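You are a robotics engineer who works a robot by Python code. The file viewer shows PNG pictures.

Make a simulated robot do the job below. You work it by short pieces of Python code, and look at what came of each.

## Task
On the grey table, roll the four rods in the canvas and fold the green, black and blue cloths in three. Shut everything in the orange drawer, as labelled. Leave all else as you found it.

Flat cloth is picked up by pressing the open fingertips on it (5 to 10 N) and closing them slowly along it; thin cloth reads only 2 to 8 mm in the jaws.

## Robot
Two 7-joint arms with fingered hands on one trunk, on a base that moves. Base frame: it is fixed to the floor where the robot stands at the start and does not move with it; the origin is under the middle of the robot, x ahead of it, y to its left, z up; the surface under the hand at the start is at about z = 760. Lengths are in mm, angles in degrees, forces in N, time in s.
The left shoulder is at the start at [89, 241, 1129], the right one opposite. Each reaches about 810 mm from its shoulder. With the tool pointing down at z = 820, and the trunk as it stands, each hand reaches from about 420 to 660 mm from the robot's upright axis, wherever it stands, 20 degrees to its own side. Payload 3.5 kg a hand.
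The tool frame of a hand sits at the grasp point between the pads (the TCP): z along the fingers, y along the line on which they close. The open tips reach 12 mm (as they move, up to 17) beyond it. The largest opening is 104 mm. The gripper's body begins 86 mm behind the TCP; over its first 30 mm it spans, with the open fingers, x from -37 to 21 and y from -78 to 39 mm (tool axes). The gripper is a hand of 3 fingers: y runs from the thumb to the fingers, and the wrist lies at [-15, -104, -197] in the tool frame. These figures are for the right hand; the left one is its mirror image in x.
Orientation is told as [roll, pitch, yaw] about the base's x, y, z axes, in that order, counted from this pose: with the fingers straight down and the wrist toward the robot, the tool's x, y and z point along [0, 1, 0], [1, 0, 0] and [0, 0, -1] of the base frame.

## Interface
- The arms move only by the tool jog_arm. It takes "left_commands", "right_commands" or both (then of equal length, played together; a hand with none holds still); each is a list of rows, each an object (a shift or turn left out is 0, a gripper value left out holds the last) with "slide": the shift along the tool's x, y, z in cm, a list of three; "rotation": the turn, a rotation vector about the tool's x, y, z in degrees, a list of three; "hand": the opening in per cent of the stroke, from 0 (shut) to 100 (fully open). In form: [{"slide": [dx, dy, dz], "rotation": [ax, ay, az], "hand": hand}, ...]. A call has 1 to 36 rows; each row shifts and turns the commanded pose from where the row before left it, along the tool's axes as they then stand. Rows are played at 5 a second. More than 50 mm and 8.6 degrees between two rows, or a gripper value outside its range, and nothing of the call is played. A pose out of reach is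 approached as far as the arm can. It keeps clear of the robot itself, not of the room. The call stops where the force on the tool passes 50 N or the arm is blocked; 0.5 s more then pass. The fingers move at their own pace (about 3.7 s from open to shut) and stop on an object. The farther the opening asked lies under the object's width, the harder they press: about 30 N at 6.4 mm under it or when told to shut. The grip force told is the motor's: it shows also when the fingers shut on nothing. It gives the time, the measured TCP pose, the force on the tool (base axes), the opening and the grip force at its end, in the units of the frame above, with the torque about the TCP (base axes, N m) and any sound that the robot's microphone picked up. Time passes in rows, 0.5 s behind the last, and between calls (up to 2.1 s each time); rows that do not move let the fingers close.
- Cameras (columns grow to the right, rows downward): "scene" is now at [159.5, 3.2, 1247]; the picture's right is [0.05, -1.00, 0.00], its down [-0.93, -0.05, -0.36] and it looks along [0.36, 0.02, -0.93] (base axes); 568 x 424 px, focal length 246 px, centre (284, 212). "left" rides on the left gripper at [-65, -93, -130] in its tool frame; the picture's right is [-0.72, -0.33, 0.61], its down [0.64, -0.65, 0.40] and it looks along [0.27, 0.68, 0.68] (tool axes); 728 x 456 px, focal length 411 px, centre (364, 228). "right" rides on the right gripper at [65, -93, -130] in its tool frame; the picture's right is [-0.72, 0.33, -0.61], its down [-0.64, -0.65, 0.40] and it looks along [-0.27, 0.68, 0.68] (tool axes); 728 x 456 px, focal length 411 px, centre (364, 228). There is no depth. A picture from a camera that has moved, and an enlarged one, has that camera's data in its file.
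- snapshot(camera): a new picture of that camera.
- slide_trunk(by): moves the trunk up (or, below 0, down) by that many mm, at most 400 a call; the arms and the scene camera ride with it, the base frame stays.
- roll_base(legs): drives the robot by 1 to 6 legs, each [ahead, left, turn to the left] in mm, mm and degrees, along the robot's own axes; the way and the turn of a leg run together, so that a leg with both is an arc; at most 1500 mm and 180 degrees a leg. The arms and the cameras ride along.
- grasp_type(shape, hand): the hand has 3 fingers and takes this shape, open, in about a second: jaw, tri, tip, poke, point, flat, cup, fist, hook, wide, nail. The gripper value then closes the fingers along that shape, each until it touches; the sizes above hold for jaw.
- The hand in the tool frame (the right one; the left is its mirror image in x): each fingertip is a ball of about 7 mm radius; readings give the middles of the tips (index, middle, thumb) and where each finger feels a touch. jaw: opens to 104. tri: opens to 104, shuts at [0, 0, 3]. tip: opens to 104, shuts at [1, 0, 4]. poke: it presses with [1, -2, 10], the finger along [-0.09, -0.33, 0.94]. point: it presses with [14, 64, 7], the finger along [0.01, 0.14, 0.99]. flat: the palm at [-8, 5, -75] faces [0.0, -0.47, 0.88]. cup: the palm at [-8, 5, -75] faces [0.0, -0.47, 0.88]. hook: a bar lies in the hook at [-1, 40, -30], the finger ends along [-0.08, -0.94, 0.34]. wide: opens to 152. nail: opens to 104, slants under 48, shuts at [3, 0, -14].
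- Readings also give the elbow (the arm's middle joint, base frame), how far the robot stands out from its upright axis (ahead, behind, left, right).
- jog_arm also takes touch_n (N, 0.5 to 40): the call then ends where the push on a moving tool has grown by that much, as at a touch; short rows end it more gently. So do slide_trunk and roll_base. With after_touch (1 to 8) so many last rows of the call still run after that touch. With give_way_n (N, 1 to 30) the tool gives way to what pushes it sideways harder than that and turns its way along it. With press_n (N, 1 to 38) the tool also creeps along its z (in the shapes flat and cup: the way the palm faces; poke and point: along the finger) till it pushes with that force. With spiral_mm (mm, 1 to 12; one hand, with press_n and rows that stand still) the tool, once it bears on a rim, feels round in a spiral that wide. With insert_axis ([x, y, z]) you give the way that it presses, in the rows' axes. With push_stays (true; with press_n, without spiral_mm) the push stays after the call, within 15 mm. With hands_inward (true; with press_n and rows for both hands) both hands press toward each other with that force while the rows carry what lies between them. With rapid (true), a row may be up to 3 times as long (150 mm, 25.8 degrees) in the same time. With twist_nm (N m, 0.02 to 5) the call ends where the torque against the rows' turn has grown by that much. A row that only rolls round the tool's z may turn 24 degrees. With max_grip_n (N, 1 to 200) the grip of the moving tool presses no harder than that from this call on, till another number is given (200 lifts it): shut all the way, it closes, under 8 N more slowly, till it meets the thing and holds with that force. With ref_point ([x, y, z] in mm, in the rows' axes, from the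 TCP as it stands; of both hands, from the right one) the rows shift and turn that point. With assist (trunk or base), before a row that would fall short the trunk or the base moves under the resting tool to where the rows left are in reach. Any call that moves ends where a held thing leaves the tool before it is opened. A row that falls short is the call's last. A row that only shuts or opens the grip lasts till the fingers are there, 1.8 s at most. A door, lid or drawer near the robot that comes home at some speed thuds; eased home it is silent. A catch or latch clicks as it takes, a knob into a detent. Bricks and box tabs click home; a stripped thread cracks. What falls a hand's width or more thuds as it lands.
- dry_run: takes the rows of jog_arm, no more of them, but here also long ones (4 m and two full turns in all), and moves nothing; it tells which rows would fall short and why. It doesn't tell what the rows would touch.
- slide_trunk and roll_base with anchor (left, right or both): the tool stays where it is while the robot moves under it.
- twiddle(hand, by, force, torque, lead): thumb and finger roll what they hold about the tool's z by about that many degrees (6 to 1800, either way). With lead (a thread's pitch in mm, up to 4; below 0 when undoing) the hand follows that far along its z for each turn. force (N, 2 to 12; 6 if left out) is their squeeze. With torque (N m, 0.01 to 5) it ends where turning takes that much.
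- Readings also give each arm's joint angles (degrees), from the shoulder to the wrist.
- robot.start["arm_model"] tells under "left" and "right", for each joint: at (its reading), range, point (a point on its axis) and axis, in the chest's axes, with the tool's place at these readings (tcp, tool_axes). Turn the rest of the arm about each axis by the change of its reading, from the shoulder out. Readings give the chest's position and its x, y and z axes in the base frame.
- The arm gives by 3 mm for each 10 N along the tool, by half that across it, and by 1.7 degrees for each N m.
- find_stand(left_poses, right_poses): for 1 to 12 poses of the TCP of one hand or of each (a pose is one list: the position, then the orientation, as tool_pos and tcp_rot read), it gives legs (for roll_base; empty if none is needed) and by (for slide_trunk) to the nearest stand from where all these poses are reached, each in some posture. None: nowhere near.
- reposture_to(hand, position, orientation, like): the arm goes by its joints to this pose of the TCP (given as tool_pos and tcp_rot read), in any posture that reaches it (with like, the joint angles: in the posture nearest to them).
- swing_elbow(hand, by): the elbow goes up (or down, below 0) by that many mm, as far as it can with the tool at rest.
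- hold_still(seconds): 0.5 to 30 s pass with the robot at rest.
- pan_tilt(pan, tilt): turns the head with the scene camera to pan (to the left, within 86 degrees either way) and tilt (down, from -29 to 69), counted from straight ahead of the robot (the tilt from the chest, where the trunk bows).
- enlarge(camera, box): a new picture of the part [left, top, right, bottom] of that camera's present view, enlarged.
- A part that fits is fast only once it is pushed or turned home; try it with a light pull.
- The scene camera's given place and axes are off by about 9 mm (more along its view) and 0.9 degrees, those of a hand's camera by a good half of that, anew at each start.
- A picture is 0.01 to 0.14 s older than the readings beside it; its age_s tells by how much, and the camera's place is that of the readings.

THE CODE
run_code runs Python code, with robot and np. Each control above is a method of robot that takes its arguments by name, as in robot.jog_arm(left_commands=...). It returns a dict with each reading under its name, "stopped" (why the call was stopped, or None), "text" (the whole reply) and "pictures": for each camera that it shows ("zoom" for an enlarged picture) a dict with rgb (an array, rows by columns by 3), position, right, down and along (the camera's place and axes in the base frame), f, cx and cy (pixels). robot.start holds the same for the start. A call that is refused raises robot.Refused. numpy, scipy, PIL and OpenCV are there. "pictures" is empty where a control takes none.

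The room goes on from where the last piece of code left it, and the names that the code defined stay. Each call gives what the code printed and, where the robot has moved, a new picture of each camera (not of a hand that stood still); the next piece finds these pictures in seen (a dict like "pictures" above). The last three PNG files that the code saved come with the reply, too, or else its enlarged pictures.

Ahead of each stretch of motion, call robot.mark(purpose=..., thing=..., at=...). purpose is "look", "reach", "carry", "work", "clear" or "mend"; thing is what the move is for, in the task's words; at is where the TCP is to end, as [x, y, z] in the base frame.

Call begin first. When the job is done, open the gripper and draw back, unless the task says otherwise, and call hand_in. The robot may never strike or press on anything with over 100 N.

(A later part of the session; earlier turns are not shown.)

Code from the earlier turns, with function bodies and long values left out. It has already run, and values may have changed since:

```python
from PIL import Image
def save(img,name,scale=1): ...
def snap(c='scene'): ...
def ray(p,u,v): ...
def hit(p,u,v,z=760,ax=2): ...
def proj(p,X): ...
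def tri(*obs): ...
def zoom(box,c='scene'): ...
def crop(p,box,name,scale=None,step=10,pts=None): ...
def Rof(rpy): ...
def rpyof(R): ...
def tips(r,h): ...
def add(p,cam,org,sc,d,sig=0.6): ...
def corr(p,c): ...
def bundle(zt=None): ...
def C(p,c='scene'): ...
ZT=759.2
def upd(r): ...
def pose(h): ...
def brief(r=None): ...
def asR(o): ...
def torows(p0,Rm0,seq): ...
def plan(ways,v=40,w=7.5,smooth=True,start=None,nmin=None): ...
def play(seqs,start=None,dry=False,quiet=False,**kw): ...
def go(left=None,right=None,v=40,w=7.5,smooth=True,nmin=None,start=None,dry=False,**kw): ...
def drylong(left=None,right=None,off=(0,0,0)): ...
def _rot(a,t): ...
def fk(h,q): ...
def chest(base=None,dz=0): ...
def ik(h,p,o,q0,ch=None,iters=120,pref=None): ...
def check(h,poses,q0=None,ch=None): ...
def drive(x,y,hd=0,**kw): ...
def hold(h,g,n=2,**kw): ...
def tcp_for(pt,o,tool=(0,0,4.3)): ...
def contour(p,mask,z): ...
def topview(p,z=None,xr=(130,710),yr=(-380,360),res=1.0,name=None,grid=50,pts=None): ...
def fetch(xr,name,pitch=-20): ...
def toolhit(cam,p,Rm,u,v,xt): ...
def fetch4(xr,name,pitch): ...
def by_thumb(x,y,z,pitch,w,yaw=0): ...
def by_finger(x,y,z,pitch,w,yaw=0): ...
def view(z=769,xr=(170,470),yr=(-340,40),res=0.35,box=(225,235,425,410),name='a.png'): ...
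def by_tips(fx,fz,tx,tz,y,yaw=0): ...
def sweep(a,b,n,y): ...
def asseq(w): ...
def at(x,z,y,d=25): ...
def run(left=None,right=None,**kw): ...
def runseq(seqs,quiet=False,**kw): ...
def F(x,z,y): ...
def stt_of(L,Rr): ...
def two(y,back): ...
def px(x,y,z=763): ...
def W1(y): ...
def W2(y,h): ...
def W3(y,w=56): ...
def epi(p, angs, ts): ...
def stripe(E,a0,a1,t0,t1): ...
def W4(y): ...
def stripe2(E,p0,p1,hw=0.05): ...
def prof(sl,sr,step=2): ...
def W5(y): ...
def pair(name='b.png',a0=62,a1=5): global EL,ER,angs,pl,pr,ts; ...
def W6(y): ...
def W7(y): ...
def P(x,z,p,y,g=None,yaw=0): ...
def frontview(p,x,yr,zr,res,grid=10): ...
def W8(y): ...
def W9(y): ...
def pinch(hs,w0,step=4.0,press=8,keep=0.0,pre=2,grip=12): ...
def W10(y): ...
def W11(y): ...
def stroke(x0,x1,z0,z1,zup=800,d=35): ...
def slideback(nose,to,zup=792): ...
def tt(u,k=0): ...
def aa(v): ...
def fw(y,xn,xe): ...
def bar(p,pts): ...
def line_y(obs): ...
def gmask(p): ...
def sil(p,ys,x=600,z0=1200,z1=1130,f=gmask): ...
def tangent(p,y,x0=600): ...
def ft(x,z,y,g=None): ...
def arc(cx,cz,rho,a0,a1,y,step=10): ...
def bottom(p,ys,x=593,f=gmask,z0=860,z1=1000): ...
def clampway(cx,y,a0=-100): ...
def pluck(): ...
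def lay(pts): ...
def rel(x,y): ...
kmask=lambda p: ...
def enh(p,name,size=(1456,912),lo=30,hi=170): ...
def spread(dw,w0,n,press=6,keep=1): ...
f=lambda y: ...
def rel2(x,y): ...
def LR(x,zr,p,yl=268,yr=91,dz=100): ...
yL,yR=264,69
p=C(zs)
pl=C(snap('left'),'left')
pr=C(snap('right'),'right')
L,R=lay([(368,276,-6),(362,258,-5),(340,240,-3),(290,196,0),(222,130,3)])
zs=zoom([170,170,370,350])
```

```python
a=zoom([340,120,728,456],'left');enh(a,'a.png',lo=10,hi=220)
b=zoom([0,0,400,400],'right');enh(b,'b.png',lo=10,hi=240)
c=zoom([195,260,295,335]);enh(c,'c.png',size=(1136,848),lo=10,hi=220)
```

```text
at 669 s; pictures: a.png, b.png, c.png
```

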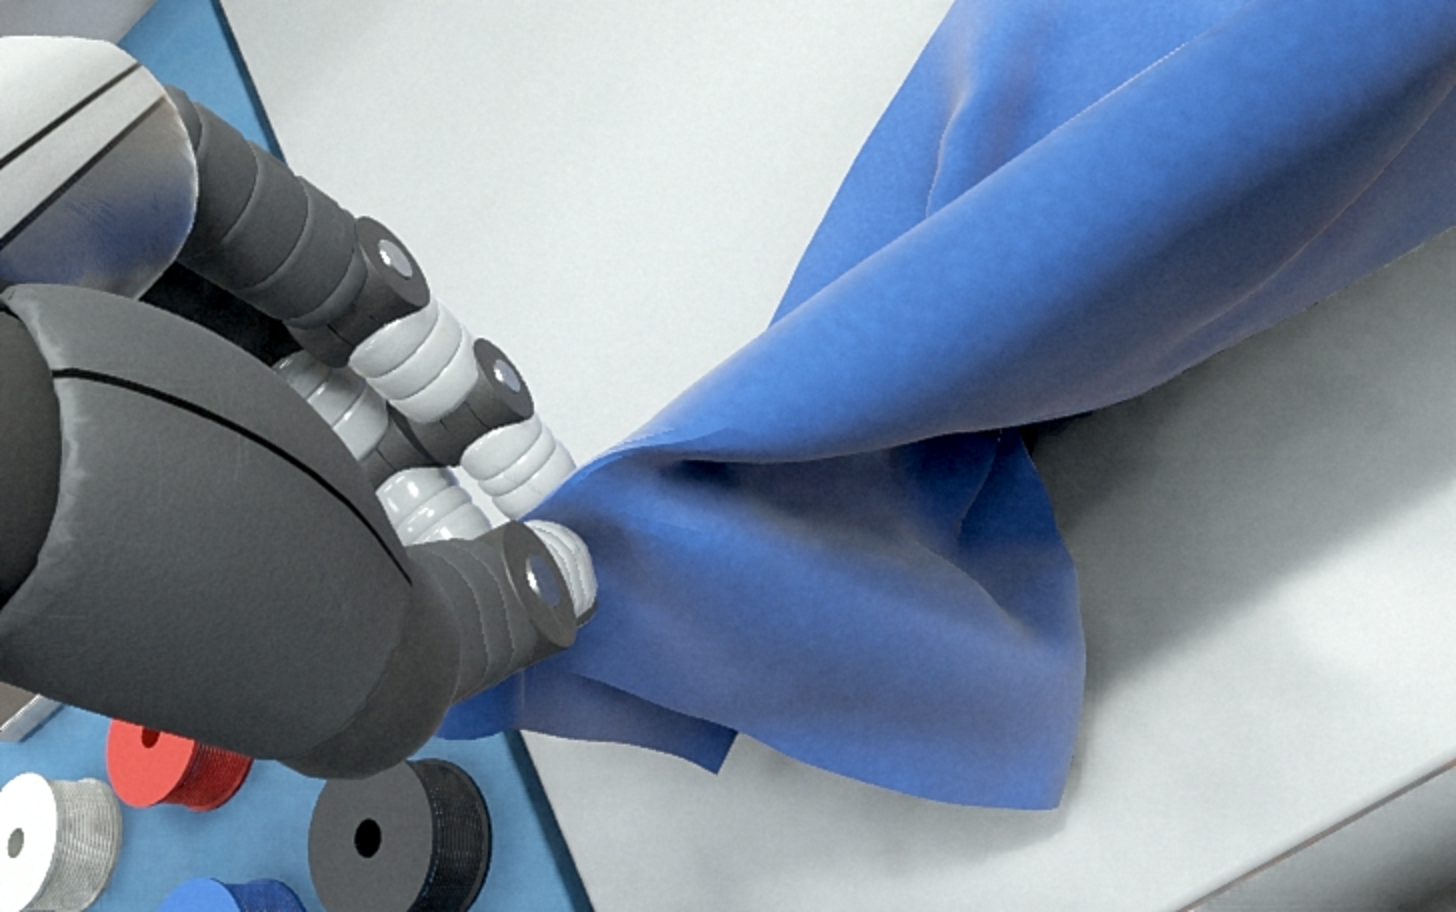

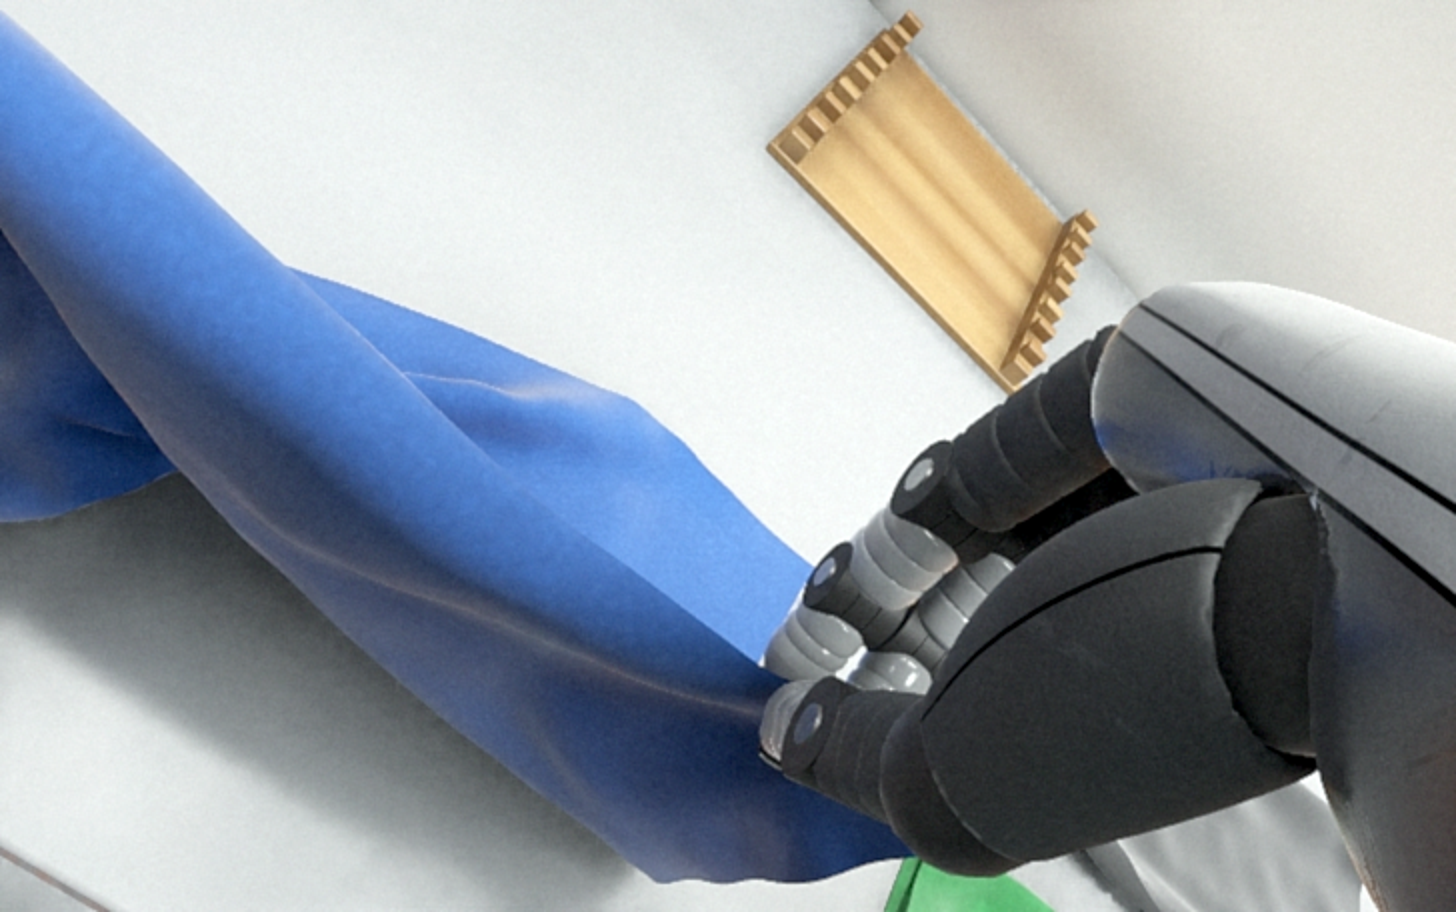

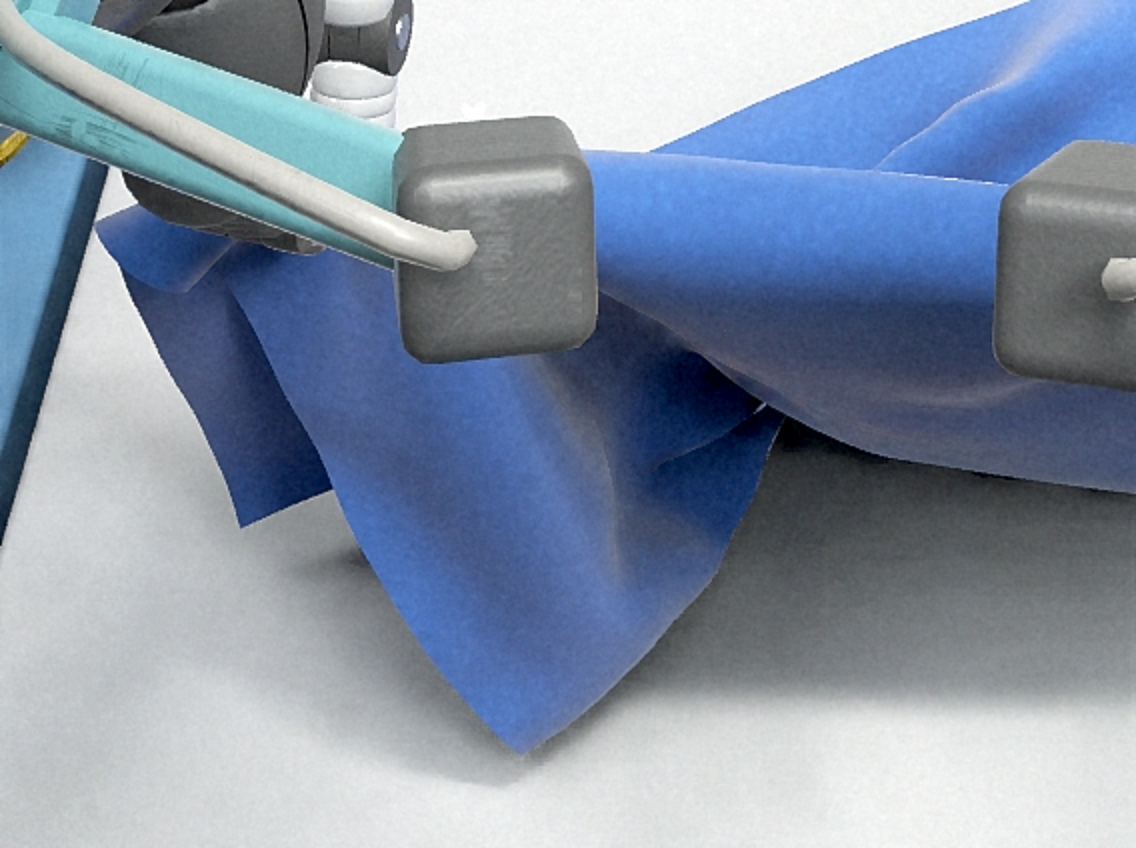

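```python
robot.mark(purpose='mend',thing='blue cloth (lift and lay again)',at=[470,264,1035])
L,R=lay([(250,175,-2),(330,250,-12),(420,282,-25),(470,278,-32)])
go(left=L,right=R,v=[16,20,18,12],dry=True)
r=go(left=L,right=R,v=[16,20,18,12])
zs=zoom([190,90,380,290]);Image.fromarray(zs['rgb']).resize((1136,848),Image.BICUBIC).save('a.png')
```

```text
19 rows: every row is in reach
left fingertips at the last pose, as now bent (base frame): [[479.0, 257.0, 1043.0], [478.0, 274.0, 1043.0], [465.0, 262.0, 1036.0]]
right fingertips at the last pose, as now bent (base frame): [[477.0, 74.0, 1042.0], [475.0, 58.0, 1041.0], [466.0, 69.0, 1037.0]]
t 673.5 stopped None base [-212.3, 131.8, 0.8] trunk [-231.0, 523.0]
  left [468.2, 263.6, 1039.0] [0.1, -32.0, 0.0] F [-0.8, -0.7, -0.1] w 8.4 g 12.2 q [91.4, 32.8, -74.3, 101.3, 20.7, -72.9, 69.6] el [139.0, 517.0, 1097.0]
  right [468.7, 69.0, 1039.9] [-0.4, -32.0, 0.0] F [-0.9, -0.1, 0.2] w 4.6 g 12.1 q [98.0, 24.1, -82.9, 96.8, 21.3, -77.1, 77.7] el [168.0, -201.0, 1123.0]
   > left joints allow a turn about the tool's z of: [140.0, -130.0]
   > right joints allow a turn about the tool's z of: [110.0, -130.0]
at 673 s; pictures: scene, right, left, a.png
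```

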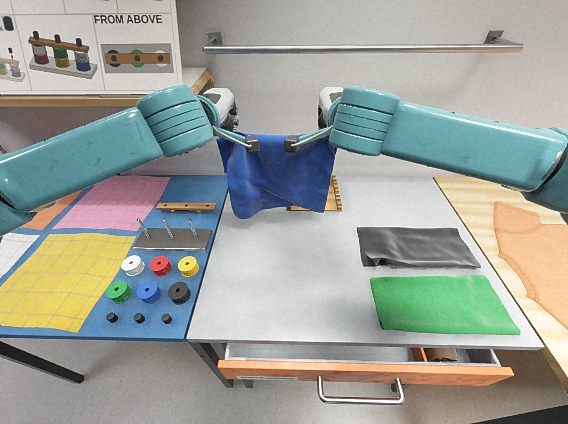

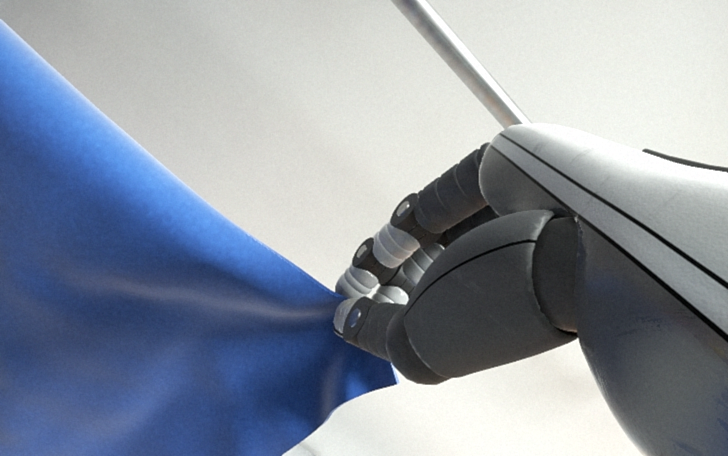

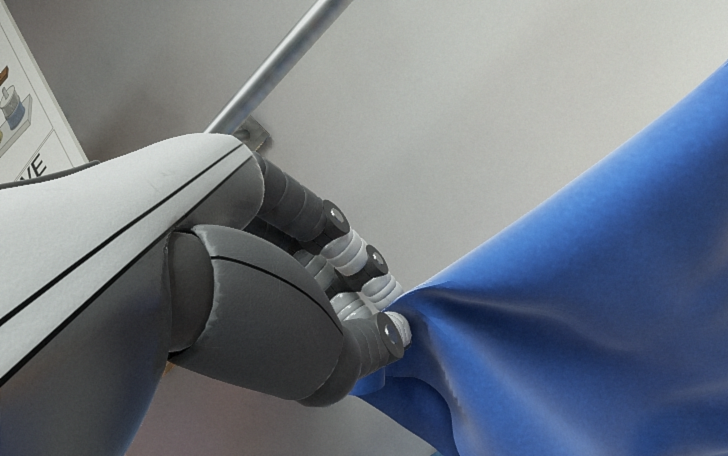

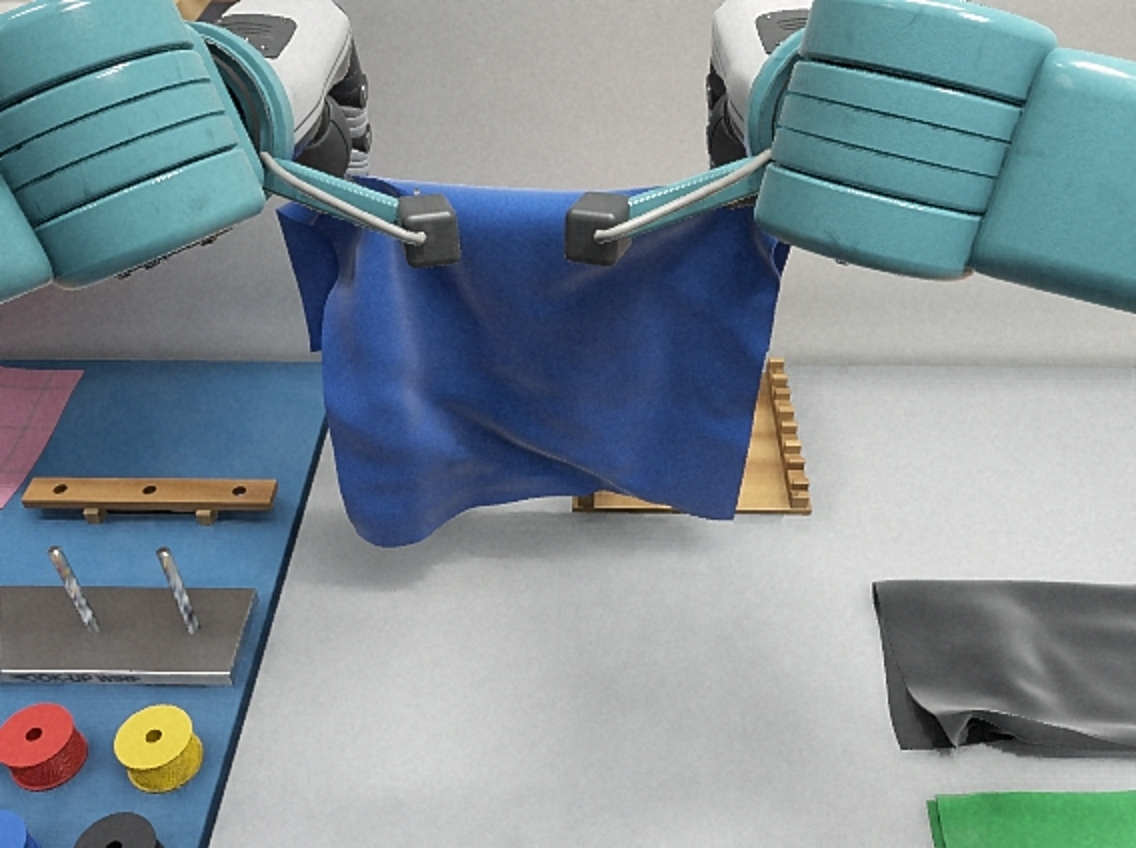

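```python
robot.mark(purpose='work',thing='blue cloth (fold in three)',at=[222,264,890])
L,R=lay([(470,262,-32),(410,248,-27),(335,229,-18)])
L=[(p+[0,0,d],o,g) for (p,o,g),d in zip(L,(4,4,1))]
r=go(left=L,right=R,v=[8,22,20])
zs=zoom([190,130,380,310]);Image.fromarray(zs['rgb']).resize((1136,848),Image.BICUBIC).save('a.png')
```

```text
t 675.6 stopped None base [-212.3, 131.8, 0.8] trunk [-231.0, 523.0]
  left [334.0, 264.6, 992.3] [-0.1, -18.2, -0.1] F [0.2, -1.0, 0.2] w 8.4 g 11.7 q [87.5, 39.5, -72.2, 126.4, 32.2, -93.0, 75.7] el [118.0, 547.0, 1084.0]
  right [333.6, 68.7, 991.6] [0.4, -18.1, 0.2] F [0.7, -0.6, -0.1] w 4.6 g 11.9 q [95.1, 28.9, -81.2, 121.6, 33.2, -96.3, 85.4] el [158.0, -225.0, 1110.0]
   > left joints allow a turn about the tool's z of: [240.0, -90.0]
   > right joints allow a turn about the tool's z of: [90.0, -240.0]
at 676 s; pictures: scene, right, left, a.png
```

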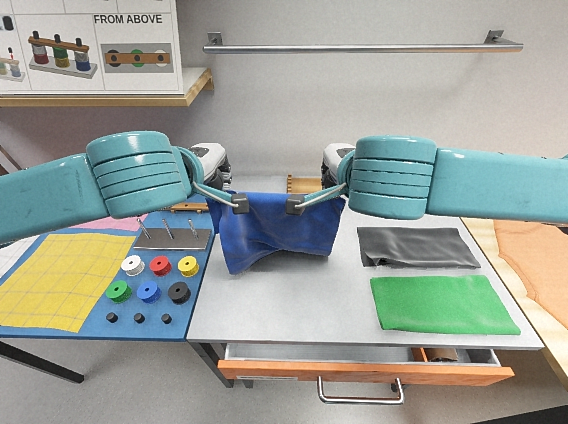

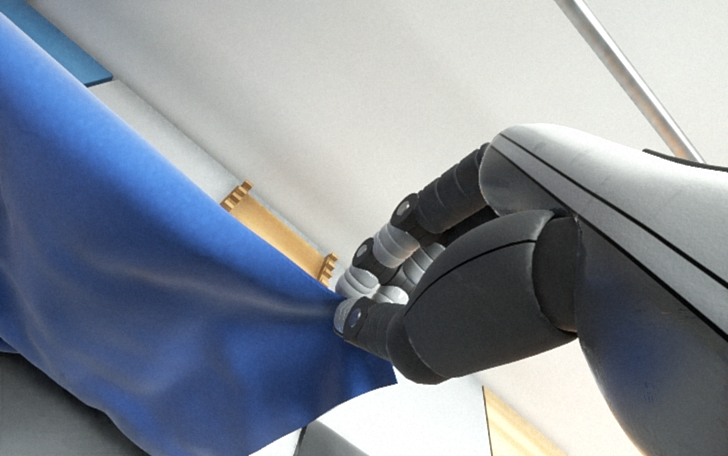

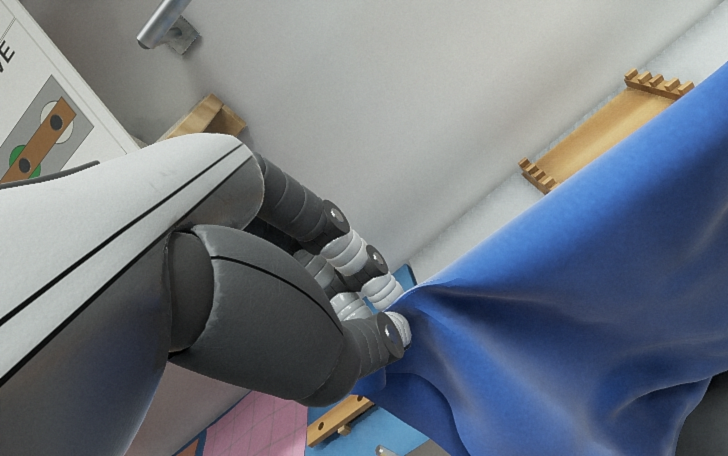

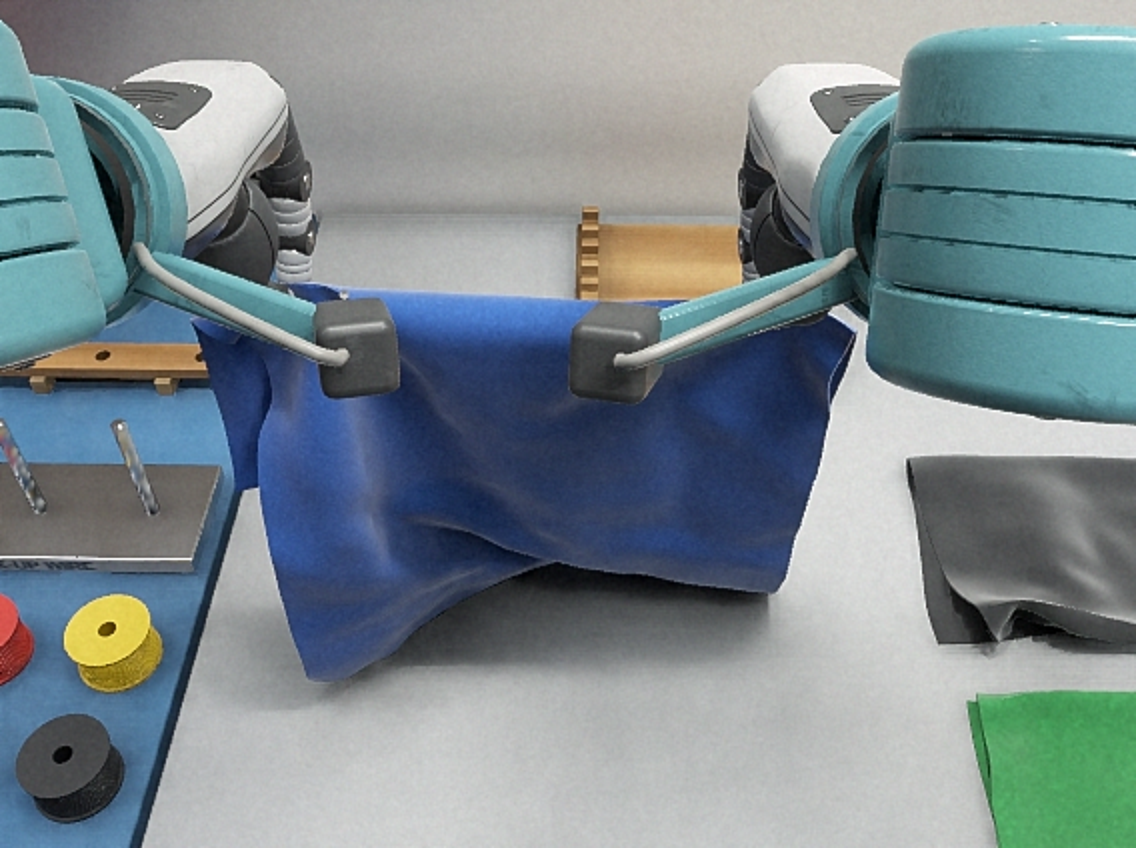

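```python
zs=zoom([190,130,380,310]);p=C(zs);Image.fromarray(zs['rgb']).resize((1136,848),Image.BICUBIC).save('a.png')
pl=C(snap('left'),'left');pr=C(snap('right'),'right')
enh(pl,'b.png',lo=10,hi=170);enh(pr,'c.png',lo=10,hi=200)
for nm,(u,v) in dict(tip=(320,680),e=(265,500),j=(555,562),BR=(778,592),d=(420,625)).items():
    print(nm,[np.round(hit(p,u/2,v/2,z)) for z in (760,780,800,820,840,860)])
print(p['position'],pl['position'],pr['position'])
```

```text
tip [array([303., 277., 760.]), array([291., 272., 780.]), array([279., 267., 800.]), array([267., 262., 820.]), array([255., 257., 840.]), array([243., 252., 860.])]
e [array([421., 329., 760.]), array([404., 322., 780.]), array([388., 315., 800.]), array([371., 308., 820.]), array([355., 301., 840.]), array([339., 294., 860.])]
j [array([378., 159., 760.]), array([363., 158., 780.]), array([349., 158., 800.]), array([334., 157., 820.]), array([319., 156., 840.]), array([304., 156., 860.])]
BR [array([360.,  38., 760.]), array([345.,  42., 780.]), array([331.,  46., 800.]), array([317.,  50., 820.]), array([303.,  54., 840.]), array([289.,  58., 860.])]
d [array([336., 230., 760.]), array([323., 226., 780.]), array([310., 223., 800.]), array([297., 220., 820.]), array([283., 216., 840.]), array([270., 213., 860.])]
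[  -8.5  142.3 1283.2] [ 212.6  201.4 1090.6] [ 206.6  132.9 1086.2]
at 677 s; pictures: a.png, b.png, c.png
```

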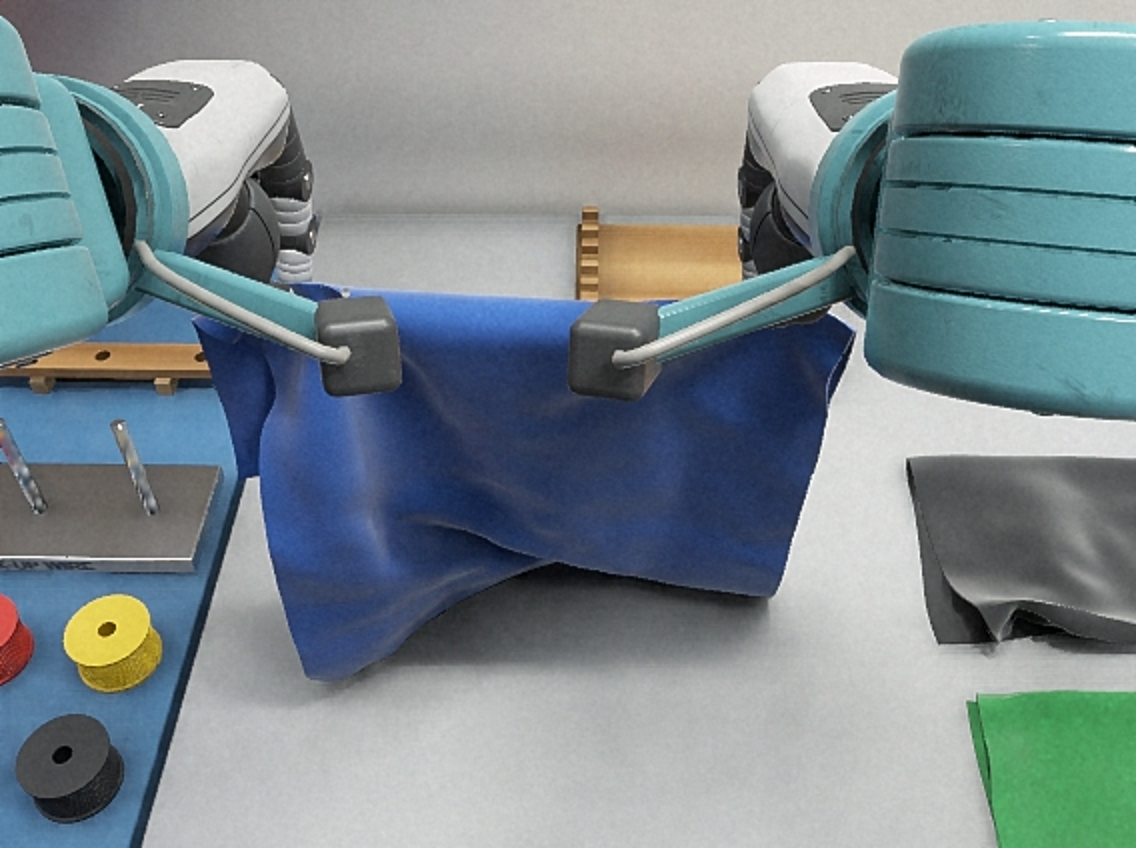

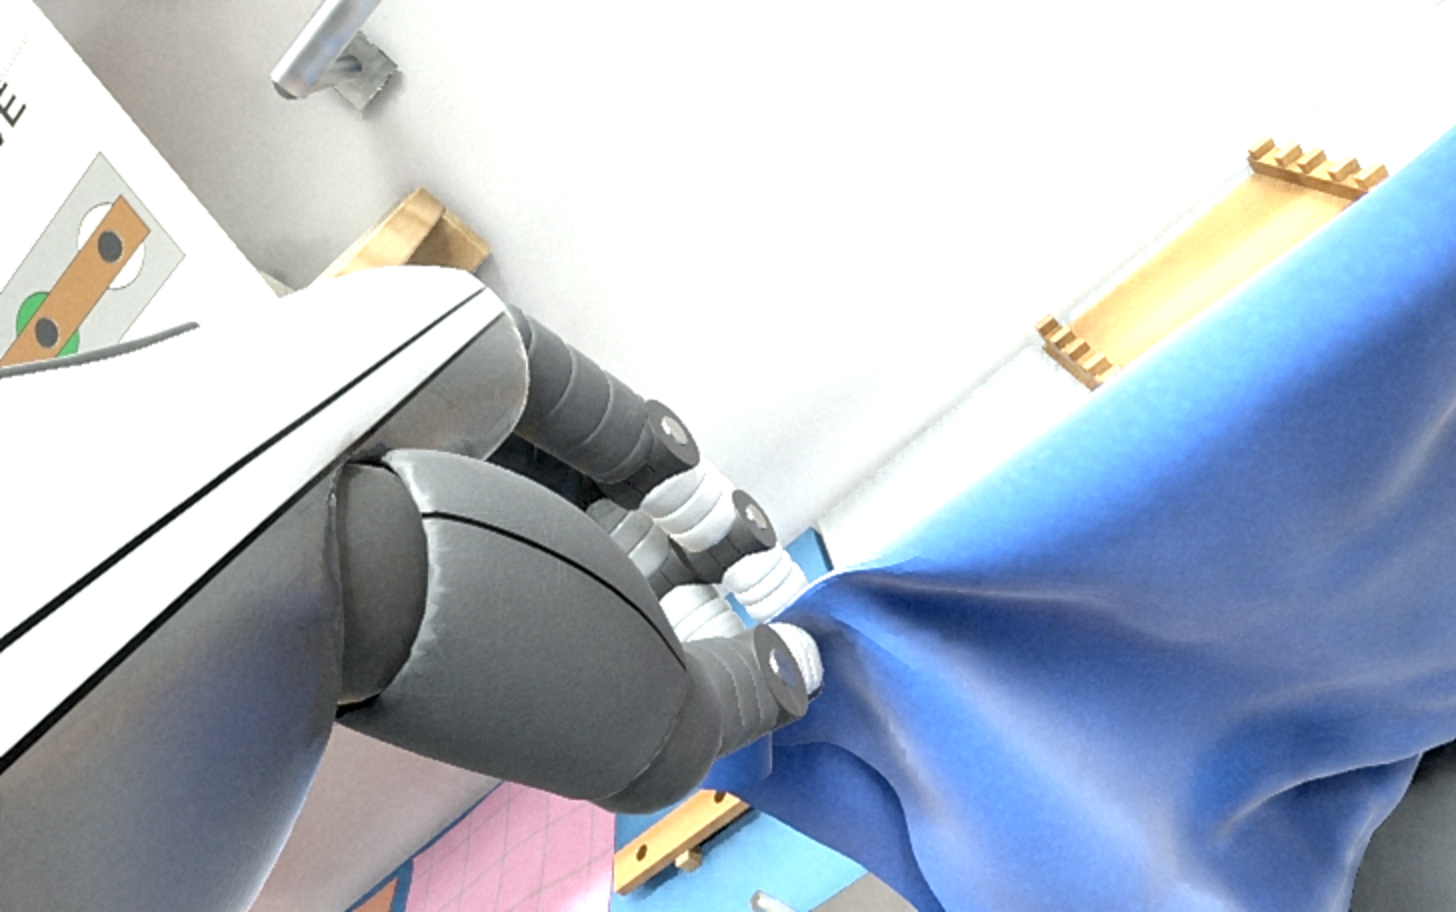

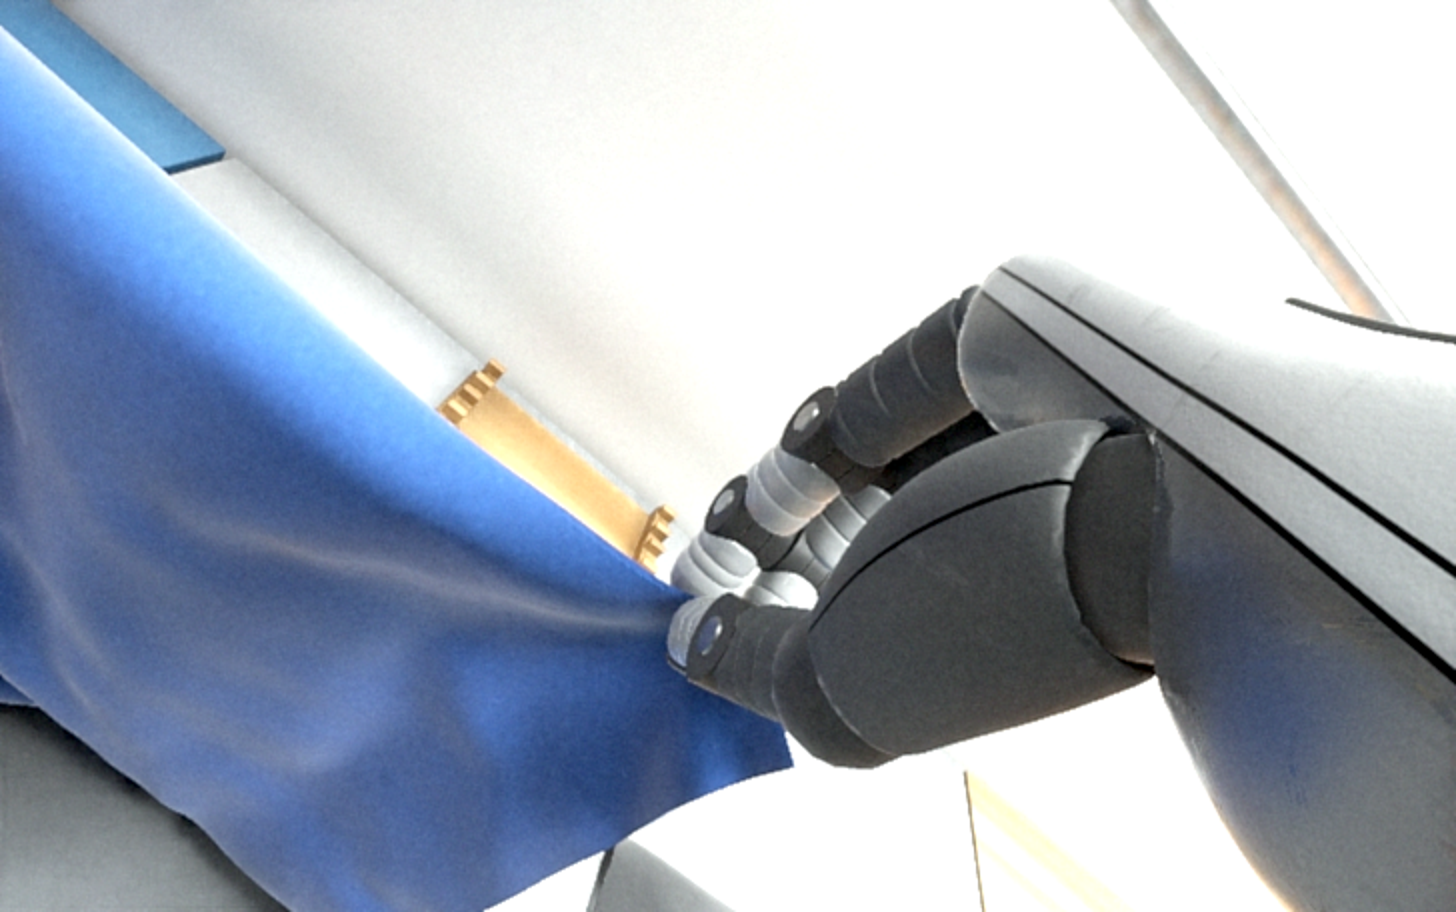

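```python
robot.mark(purpose='mend',thing='blue cloth (draw the wave out)',at=[445,265,1037])
def PR(x,h,o,y,g=None): return (tcp_for([x,y,ZT+h],o,(0,0,3.2)),o,g)
L=[PR(385,268,[7,-28,0],264),PR(450,278,[20,-34,0],265.5)]
R=[PR(385,268,[0,-10,0],69),PR(450,278,[0,-6,0],69)]
r=go(left=L,right=R,v=[14,12],w=3,dry=True)
```

```text
11 rows: every row is in reach
left fingertips at the last pose, as now bent (base frame): [[460.0, 259.0, 1041.0], [456.0, 274.0, 1047.0], [445.0, 263.0, 1036.0]]
right fingertips at the last pose, as now bent (base frame): [[459.0, 74.0, 1038.0], [457.0, 58.0, 1039.0], [447.0, 69.0, 1039.0]]
at 677 s; pictures: scene
```

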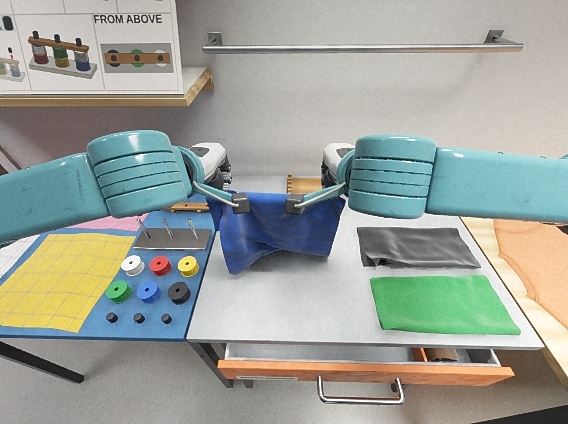

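```python
for (a,oa,_),(b,ob,_) in zip(L,R):
    ca=a+Rof(oa)@[-65,-93,-130];cb=b+Rof(ob)@[65,-93,-130];print(np.round(ca),np.round(cb),np.linalg.norm(ca-cb))
r=go(left=L,right=R,v=[14,12],w=3)
zs=zoom([190,90,380,290]);Image.fromarray(zs['rgb']).resize((1136,848),Image.BICUBIC).save('a.png')
```

```text
[ 245.  183. 1093.] [ 270.  134. 1142.] 74.05860311343622
[ 315.  159. 1071.] [ 344.  134. 1160.] 97.0124128754701
t 679.8 stopped None base [-212.3, 131.8, 0.8] trunk [-231.0, 523.0]
  left [448.8, 263.1, 1040.0] [20.4, -33.9, -0.5] F [-0.9, -0.6, 0.6] w 8.4 g 12.0 q [96.3, 23.7, -83.3, 100.6, 13.1, -93.7, 67.8] el [160.0, 472.0, 1114.0]
  right [450.2, 68.1, 1040.3] [-0.3, -6.0, -0.2] F [-0.5, 0.1, 0.0] w 4.6 g 11.9 q [102.6, 17.8, -74.8, 79.4, 51.2, -84.2, 59.0] el [176.0, -170.0, 1150.0]
   > left joints allow a turn about the tool's z of: [150.0, -40.0]
   > right joints allow a turn about the tool's z of: [70.0, -90.0]
at 680 s; pictures: scene, right, left, a.png
```

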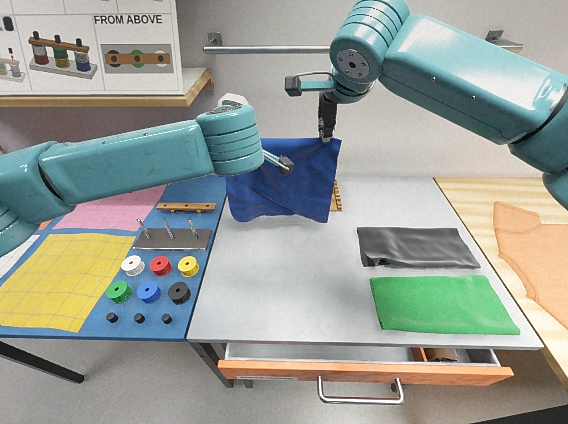

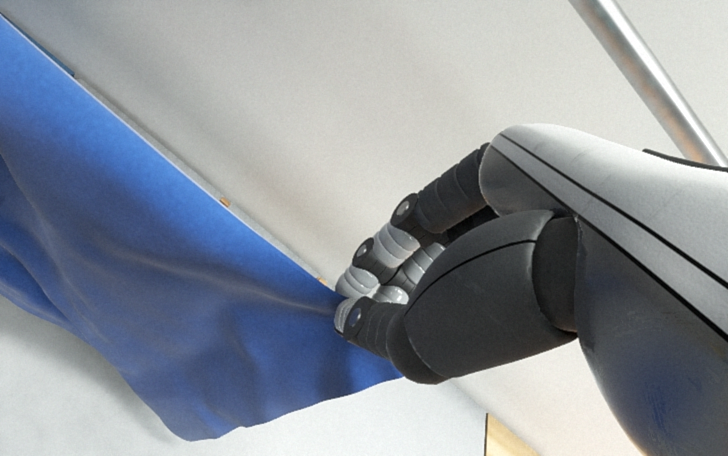

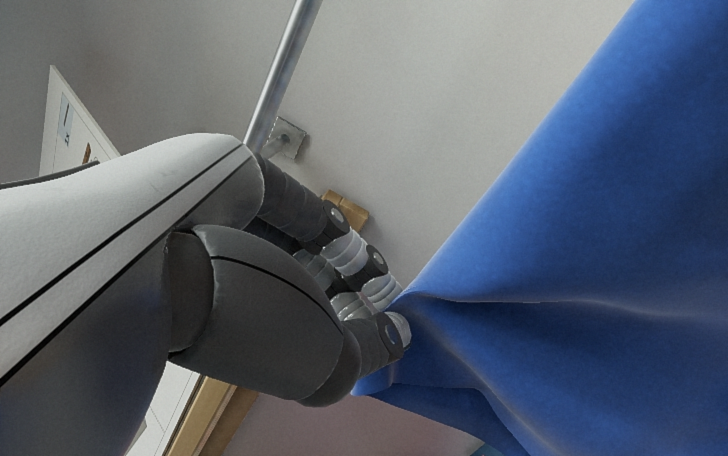

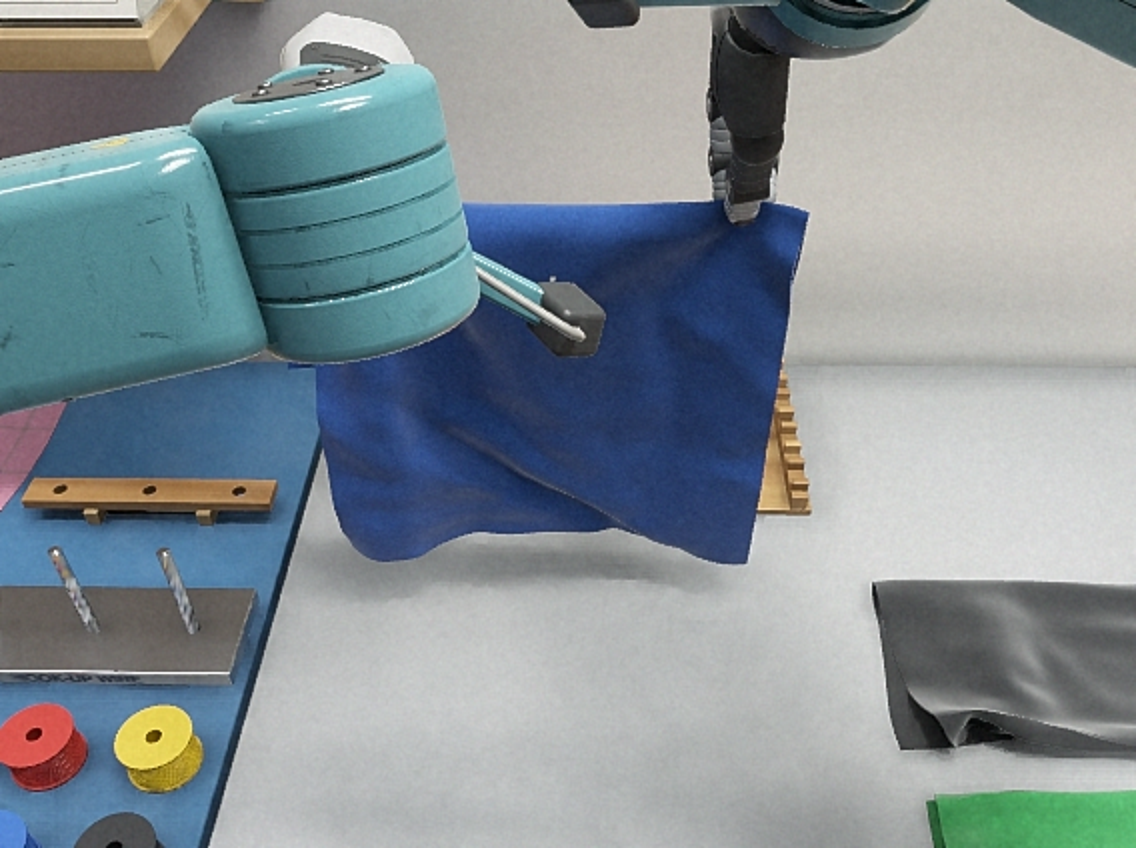

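```python
robot.mark(purpose='work',thing='blue cloth (fold in three)',at=[222,264,890])
L=[PR(474,270,[20,-36,0],265),PR(470,256,[20,-35,0],265),PR(435,232,[20,-32,0],265),PR(352,142,[14,-18,0],264.5),PR(295,128,[5,-8,0],264),PR(222,126,[0,3,0],264)]
R=[PR(474,270,[0,-12,0],69),PR(470,254,[0,-11,0],69),PR(435,229,[0,-8,0],69),PR(352,140,[0,4,0],69),PR(295,128,[0,5,0],69),PR(222,126,[0,3,0],69)]
for (a,oa,_),(b,ob,_) in zip(L,R):
    ca=a+Rof(oa)@[-65,-93,-130];cb=b+Rof(ob)@[65,-93,-130];print(np.round(ca),np.round(cb),np.linalg.norm(ca-cb))
d=go(left=L,right=R,v=[10,7,16,17,15,14],w=4,dry=True)
if 'every row is in reach' in d['text']:
    r=go(left=L,right=R,v=[10,7,16,17,15,14],w=4)
    zs=zoom([170,170,370,350]);Image.fromarray(zs['rgb']).resize((1136,848),Image.BICUBIC).save('a.png')
    topview(C(zs),z=761,xr=(140,560),yr=(-60,360),res=0.5,name='b.png',grid=20)
```

```text
[ 338.  158. 1058.] [ 355.  134. 1140.] 87.5517673473661
[ 335.  158. 1046.] [ 353.  134. 1126.] 85.68075412329729
[ 302.  158. 1029.] [ 324.  134. 1107.] 84.78573084872316
[228. 169. 980.] [ 269.  134. 1039.] 78.88790128057289
[ 185.  188. 1000.] [ 214.  134. 1028.] 66.96313787053592
[ 136.  199. 1023.] [ 136.  134. 1023.] 65.0
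24 rows: every row is in reach
left fingertips at the last pose, as now bent (base frame): [[232.0, 257.0, 886.0], [232.0, 274.0, 887.0], [217.0, 262.0, 888.0]]
right fingertips at the last pose, as now bent (base frame): [[229.0, 76.0, 886.0], [228.0, 60.0, 887.0], [218.0, 71.0, 888.0]]
t 685.1 stopped None base [-212.3, 131.8, 0.8] trunk [-231.0, 523.0]
  left [222.0, 263.1, 888.4] [0.1, 3.2, 0.6] F [0.1, -1.0, 0.1] w 8.4 g 12.1 q [76.7, 40.4, -74.7, 135.1, 41.9, -100.5, 83.6] el [101.0, 551.0, 1039.0]
  right [221.6, 70.0, 888.6] [0.0, 3.6, 0.0] F [0.1, -0.1, 0.5] w 4.6 g 12.2 q [85.2, 28.4, -84.0, 129.4, 44.7, -101.8, 94.4] el [151.0, -223.0, 1061.0]
   > left joints allow a turn about the tool's z of: [250.0, -80.0]
   > right joints allow a turn about the tool's z of: [80.0, -250.0]
at 685 s; pictures: scene, right, left, a.png, b.png
```

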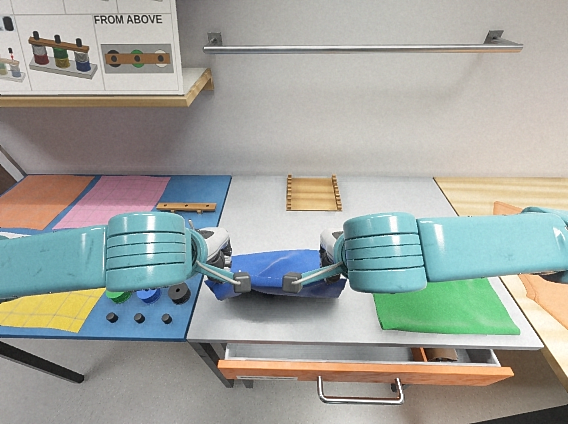

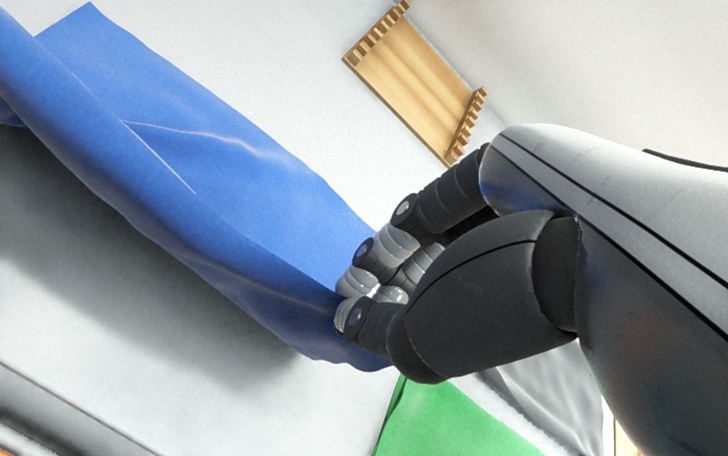

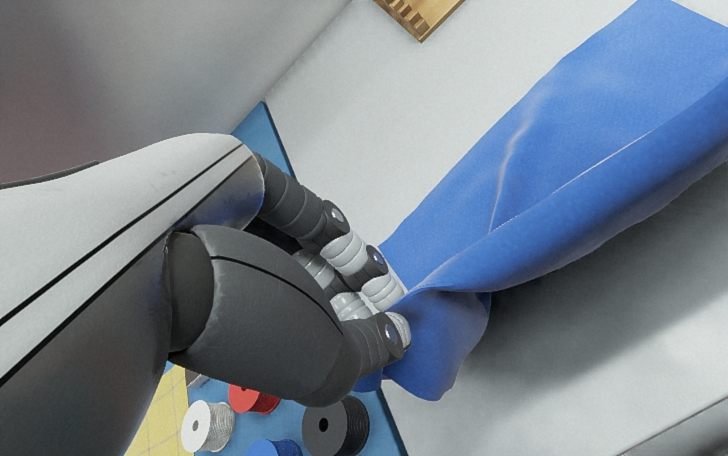

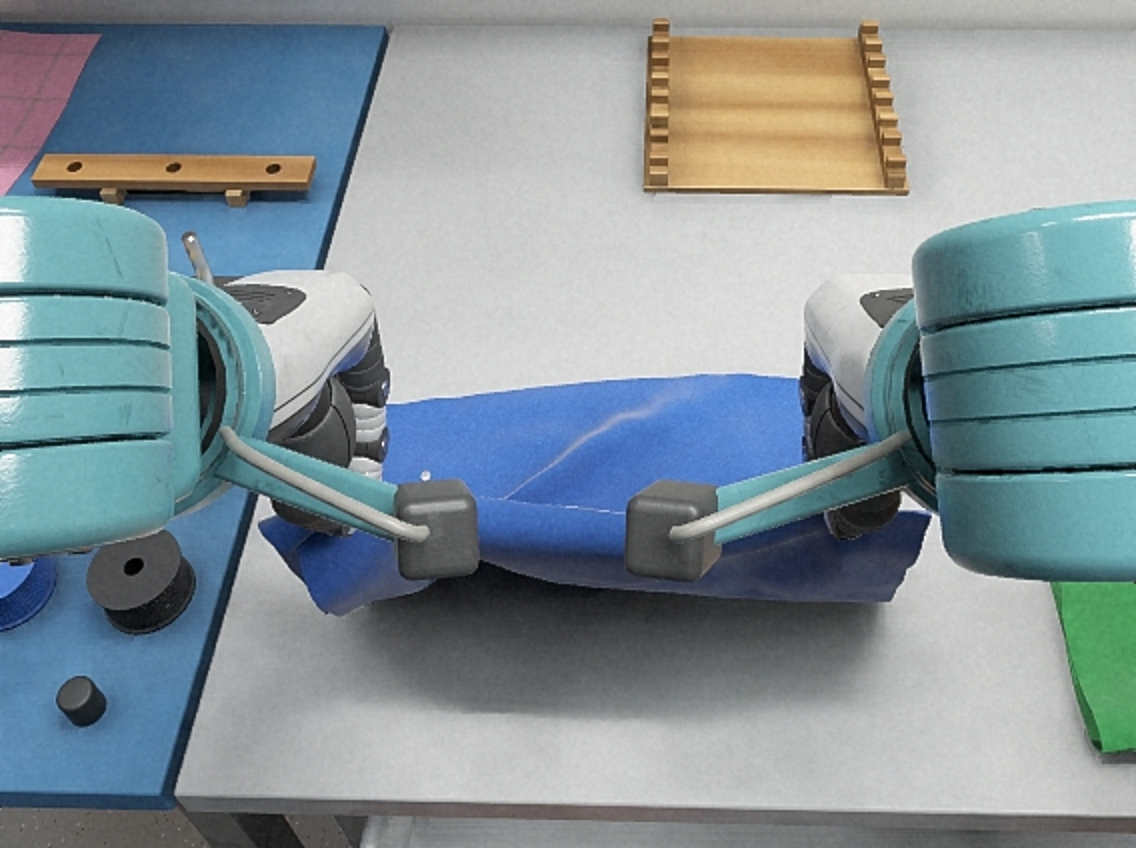

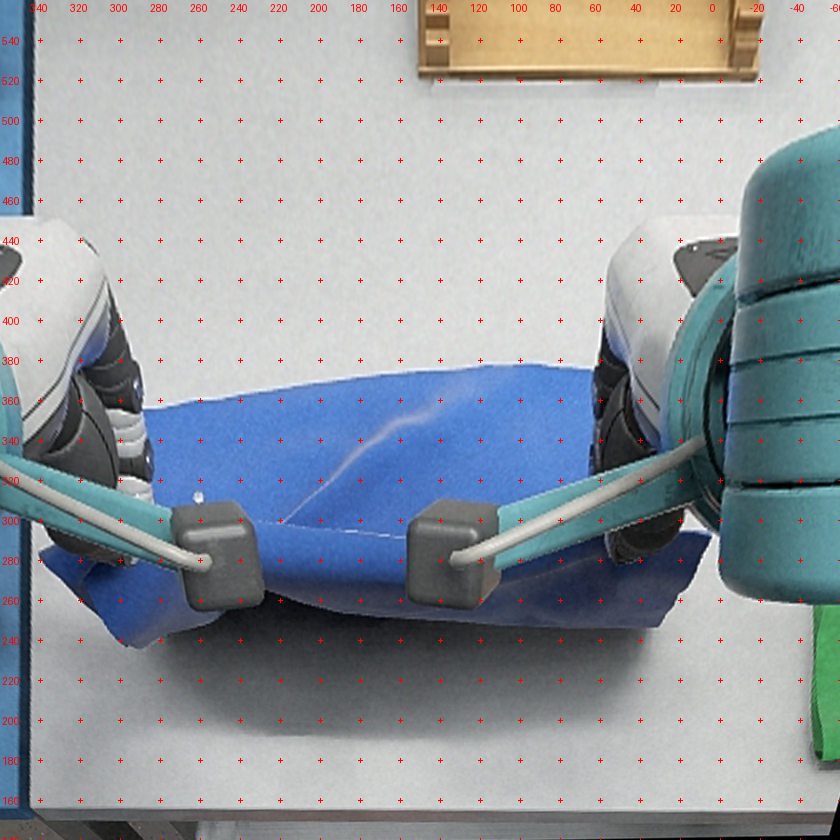

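```python
pl=C(snap('left'),'left');pr=C(snap('right'),'right')
print('L far',[np.round(hit(pl,*uv,760.5))[:2] for uv in ((381,245),(440,183),(500,120),(600,32),(637,1))],'side',[np.round(hit(pl,*uv,760.5))[:2] for uv in ((672,1),(725,27))])
print('R far',[np.round(hit(pr,*uv,760.5))[:2] for uv in ((90,3),(180,68),(250,122),(325,180),(372,228))],'side',[np.round(hit(pr,*uv,760.5))[:2] for uv in ((37,35),)])
a=zoom([340,200,560,440],'left');enh(a,'a.png',lo=10,hi=220)
b=zoom([0,0,300,250],'right');enh(b,'b.png',lo=10,hi=240)
```

```text
L far [array([357., 294.]), array([366., 223.]), array([374., 157.]), array([374.,  67.]), array([373.,  38.])] side [array([353.,  30.]), array([311.,  33.])]
R far [array([358., 296.]), array([369., 229.]), array([375., 167.]), array([383.,  90.]), array([378.,  30.])] side [array([310., 291.])]
at 687 s; pictures: a.png, b.png
```

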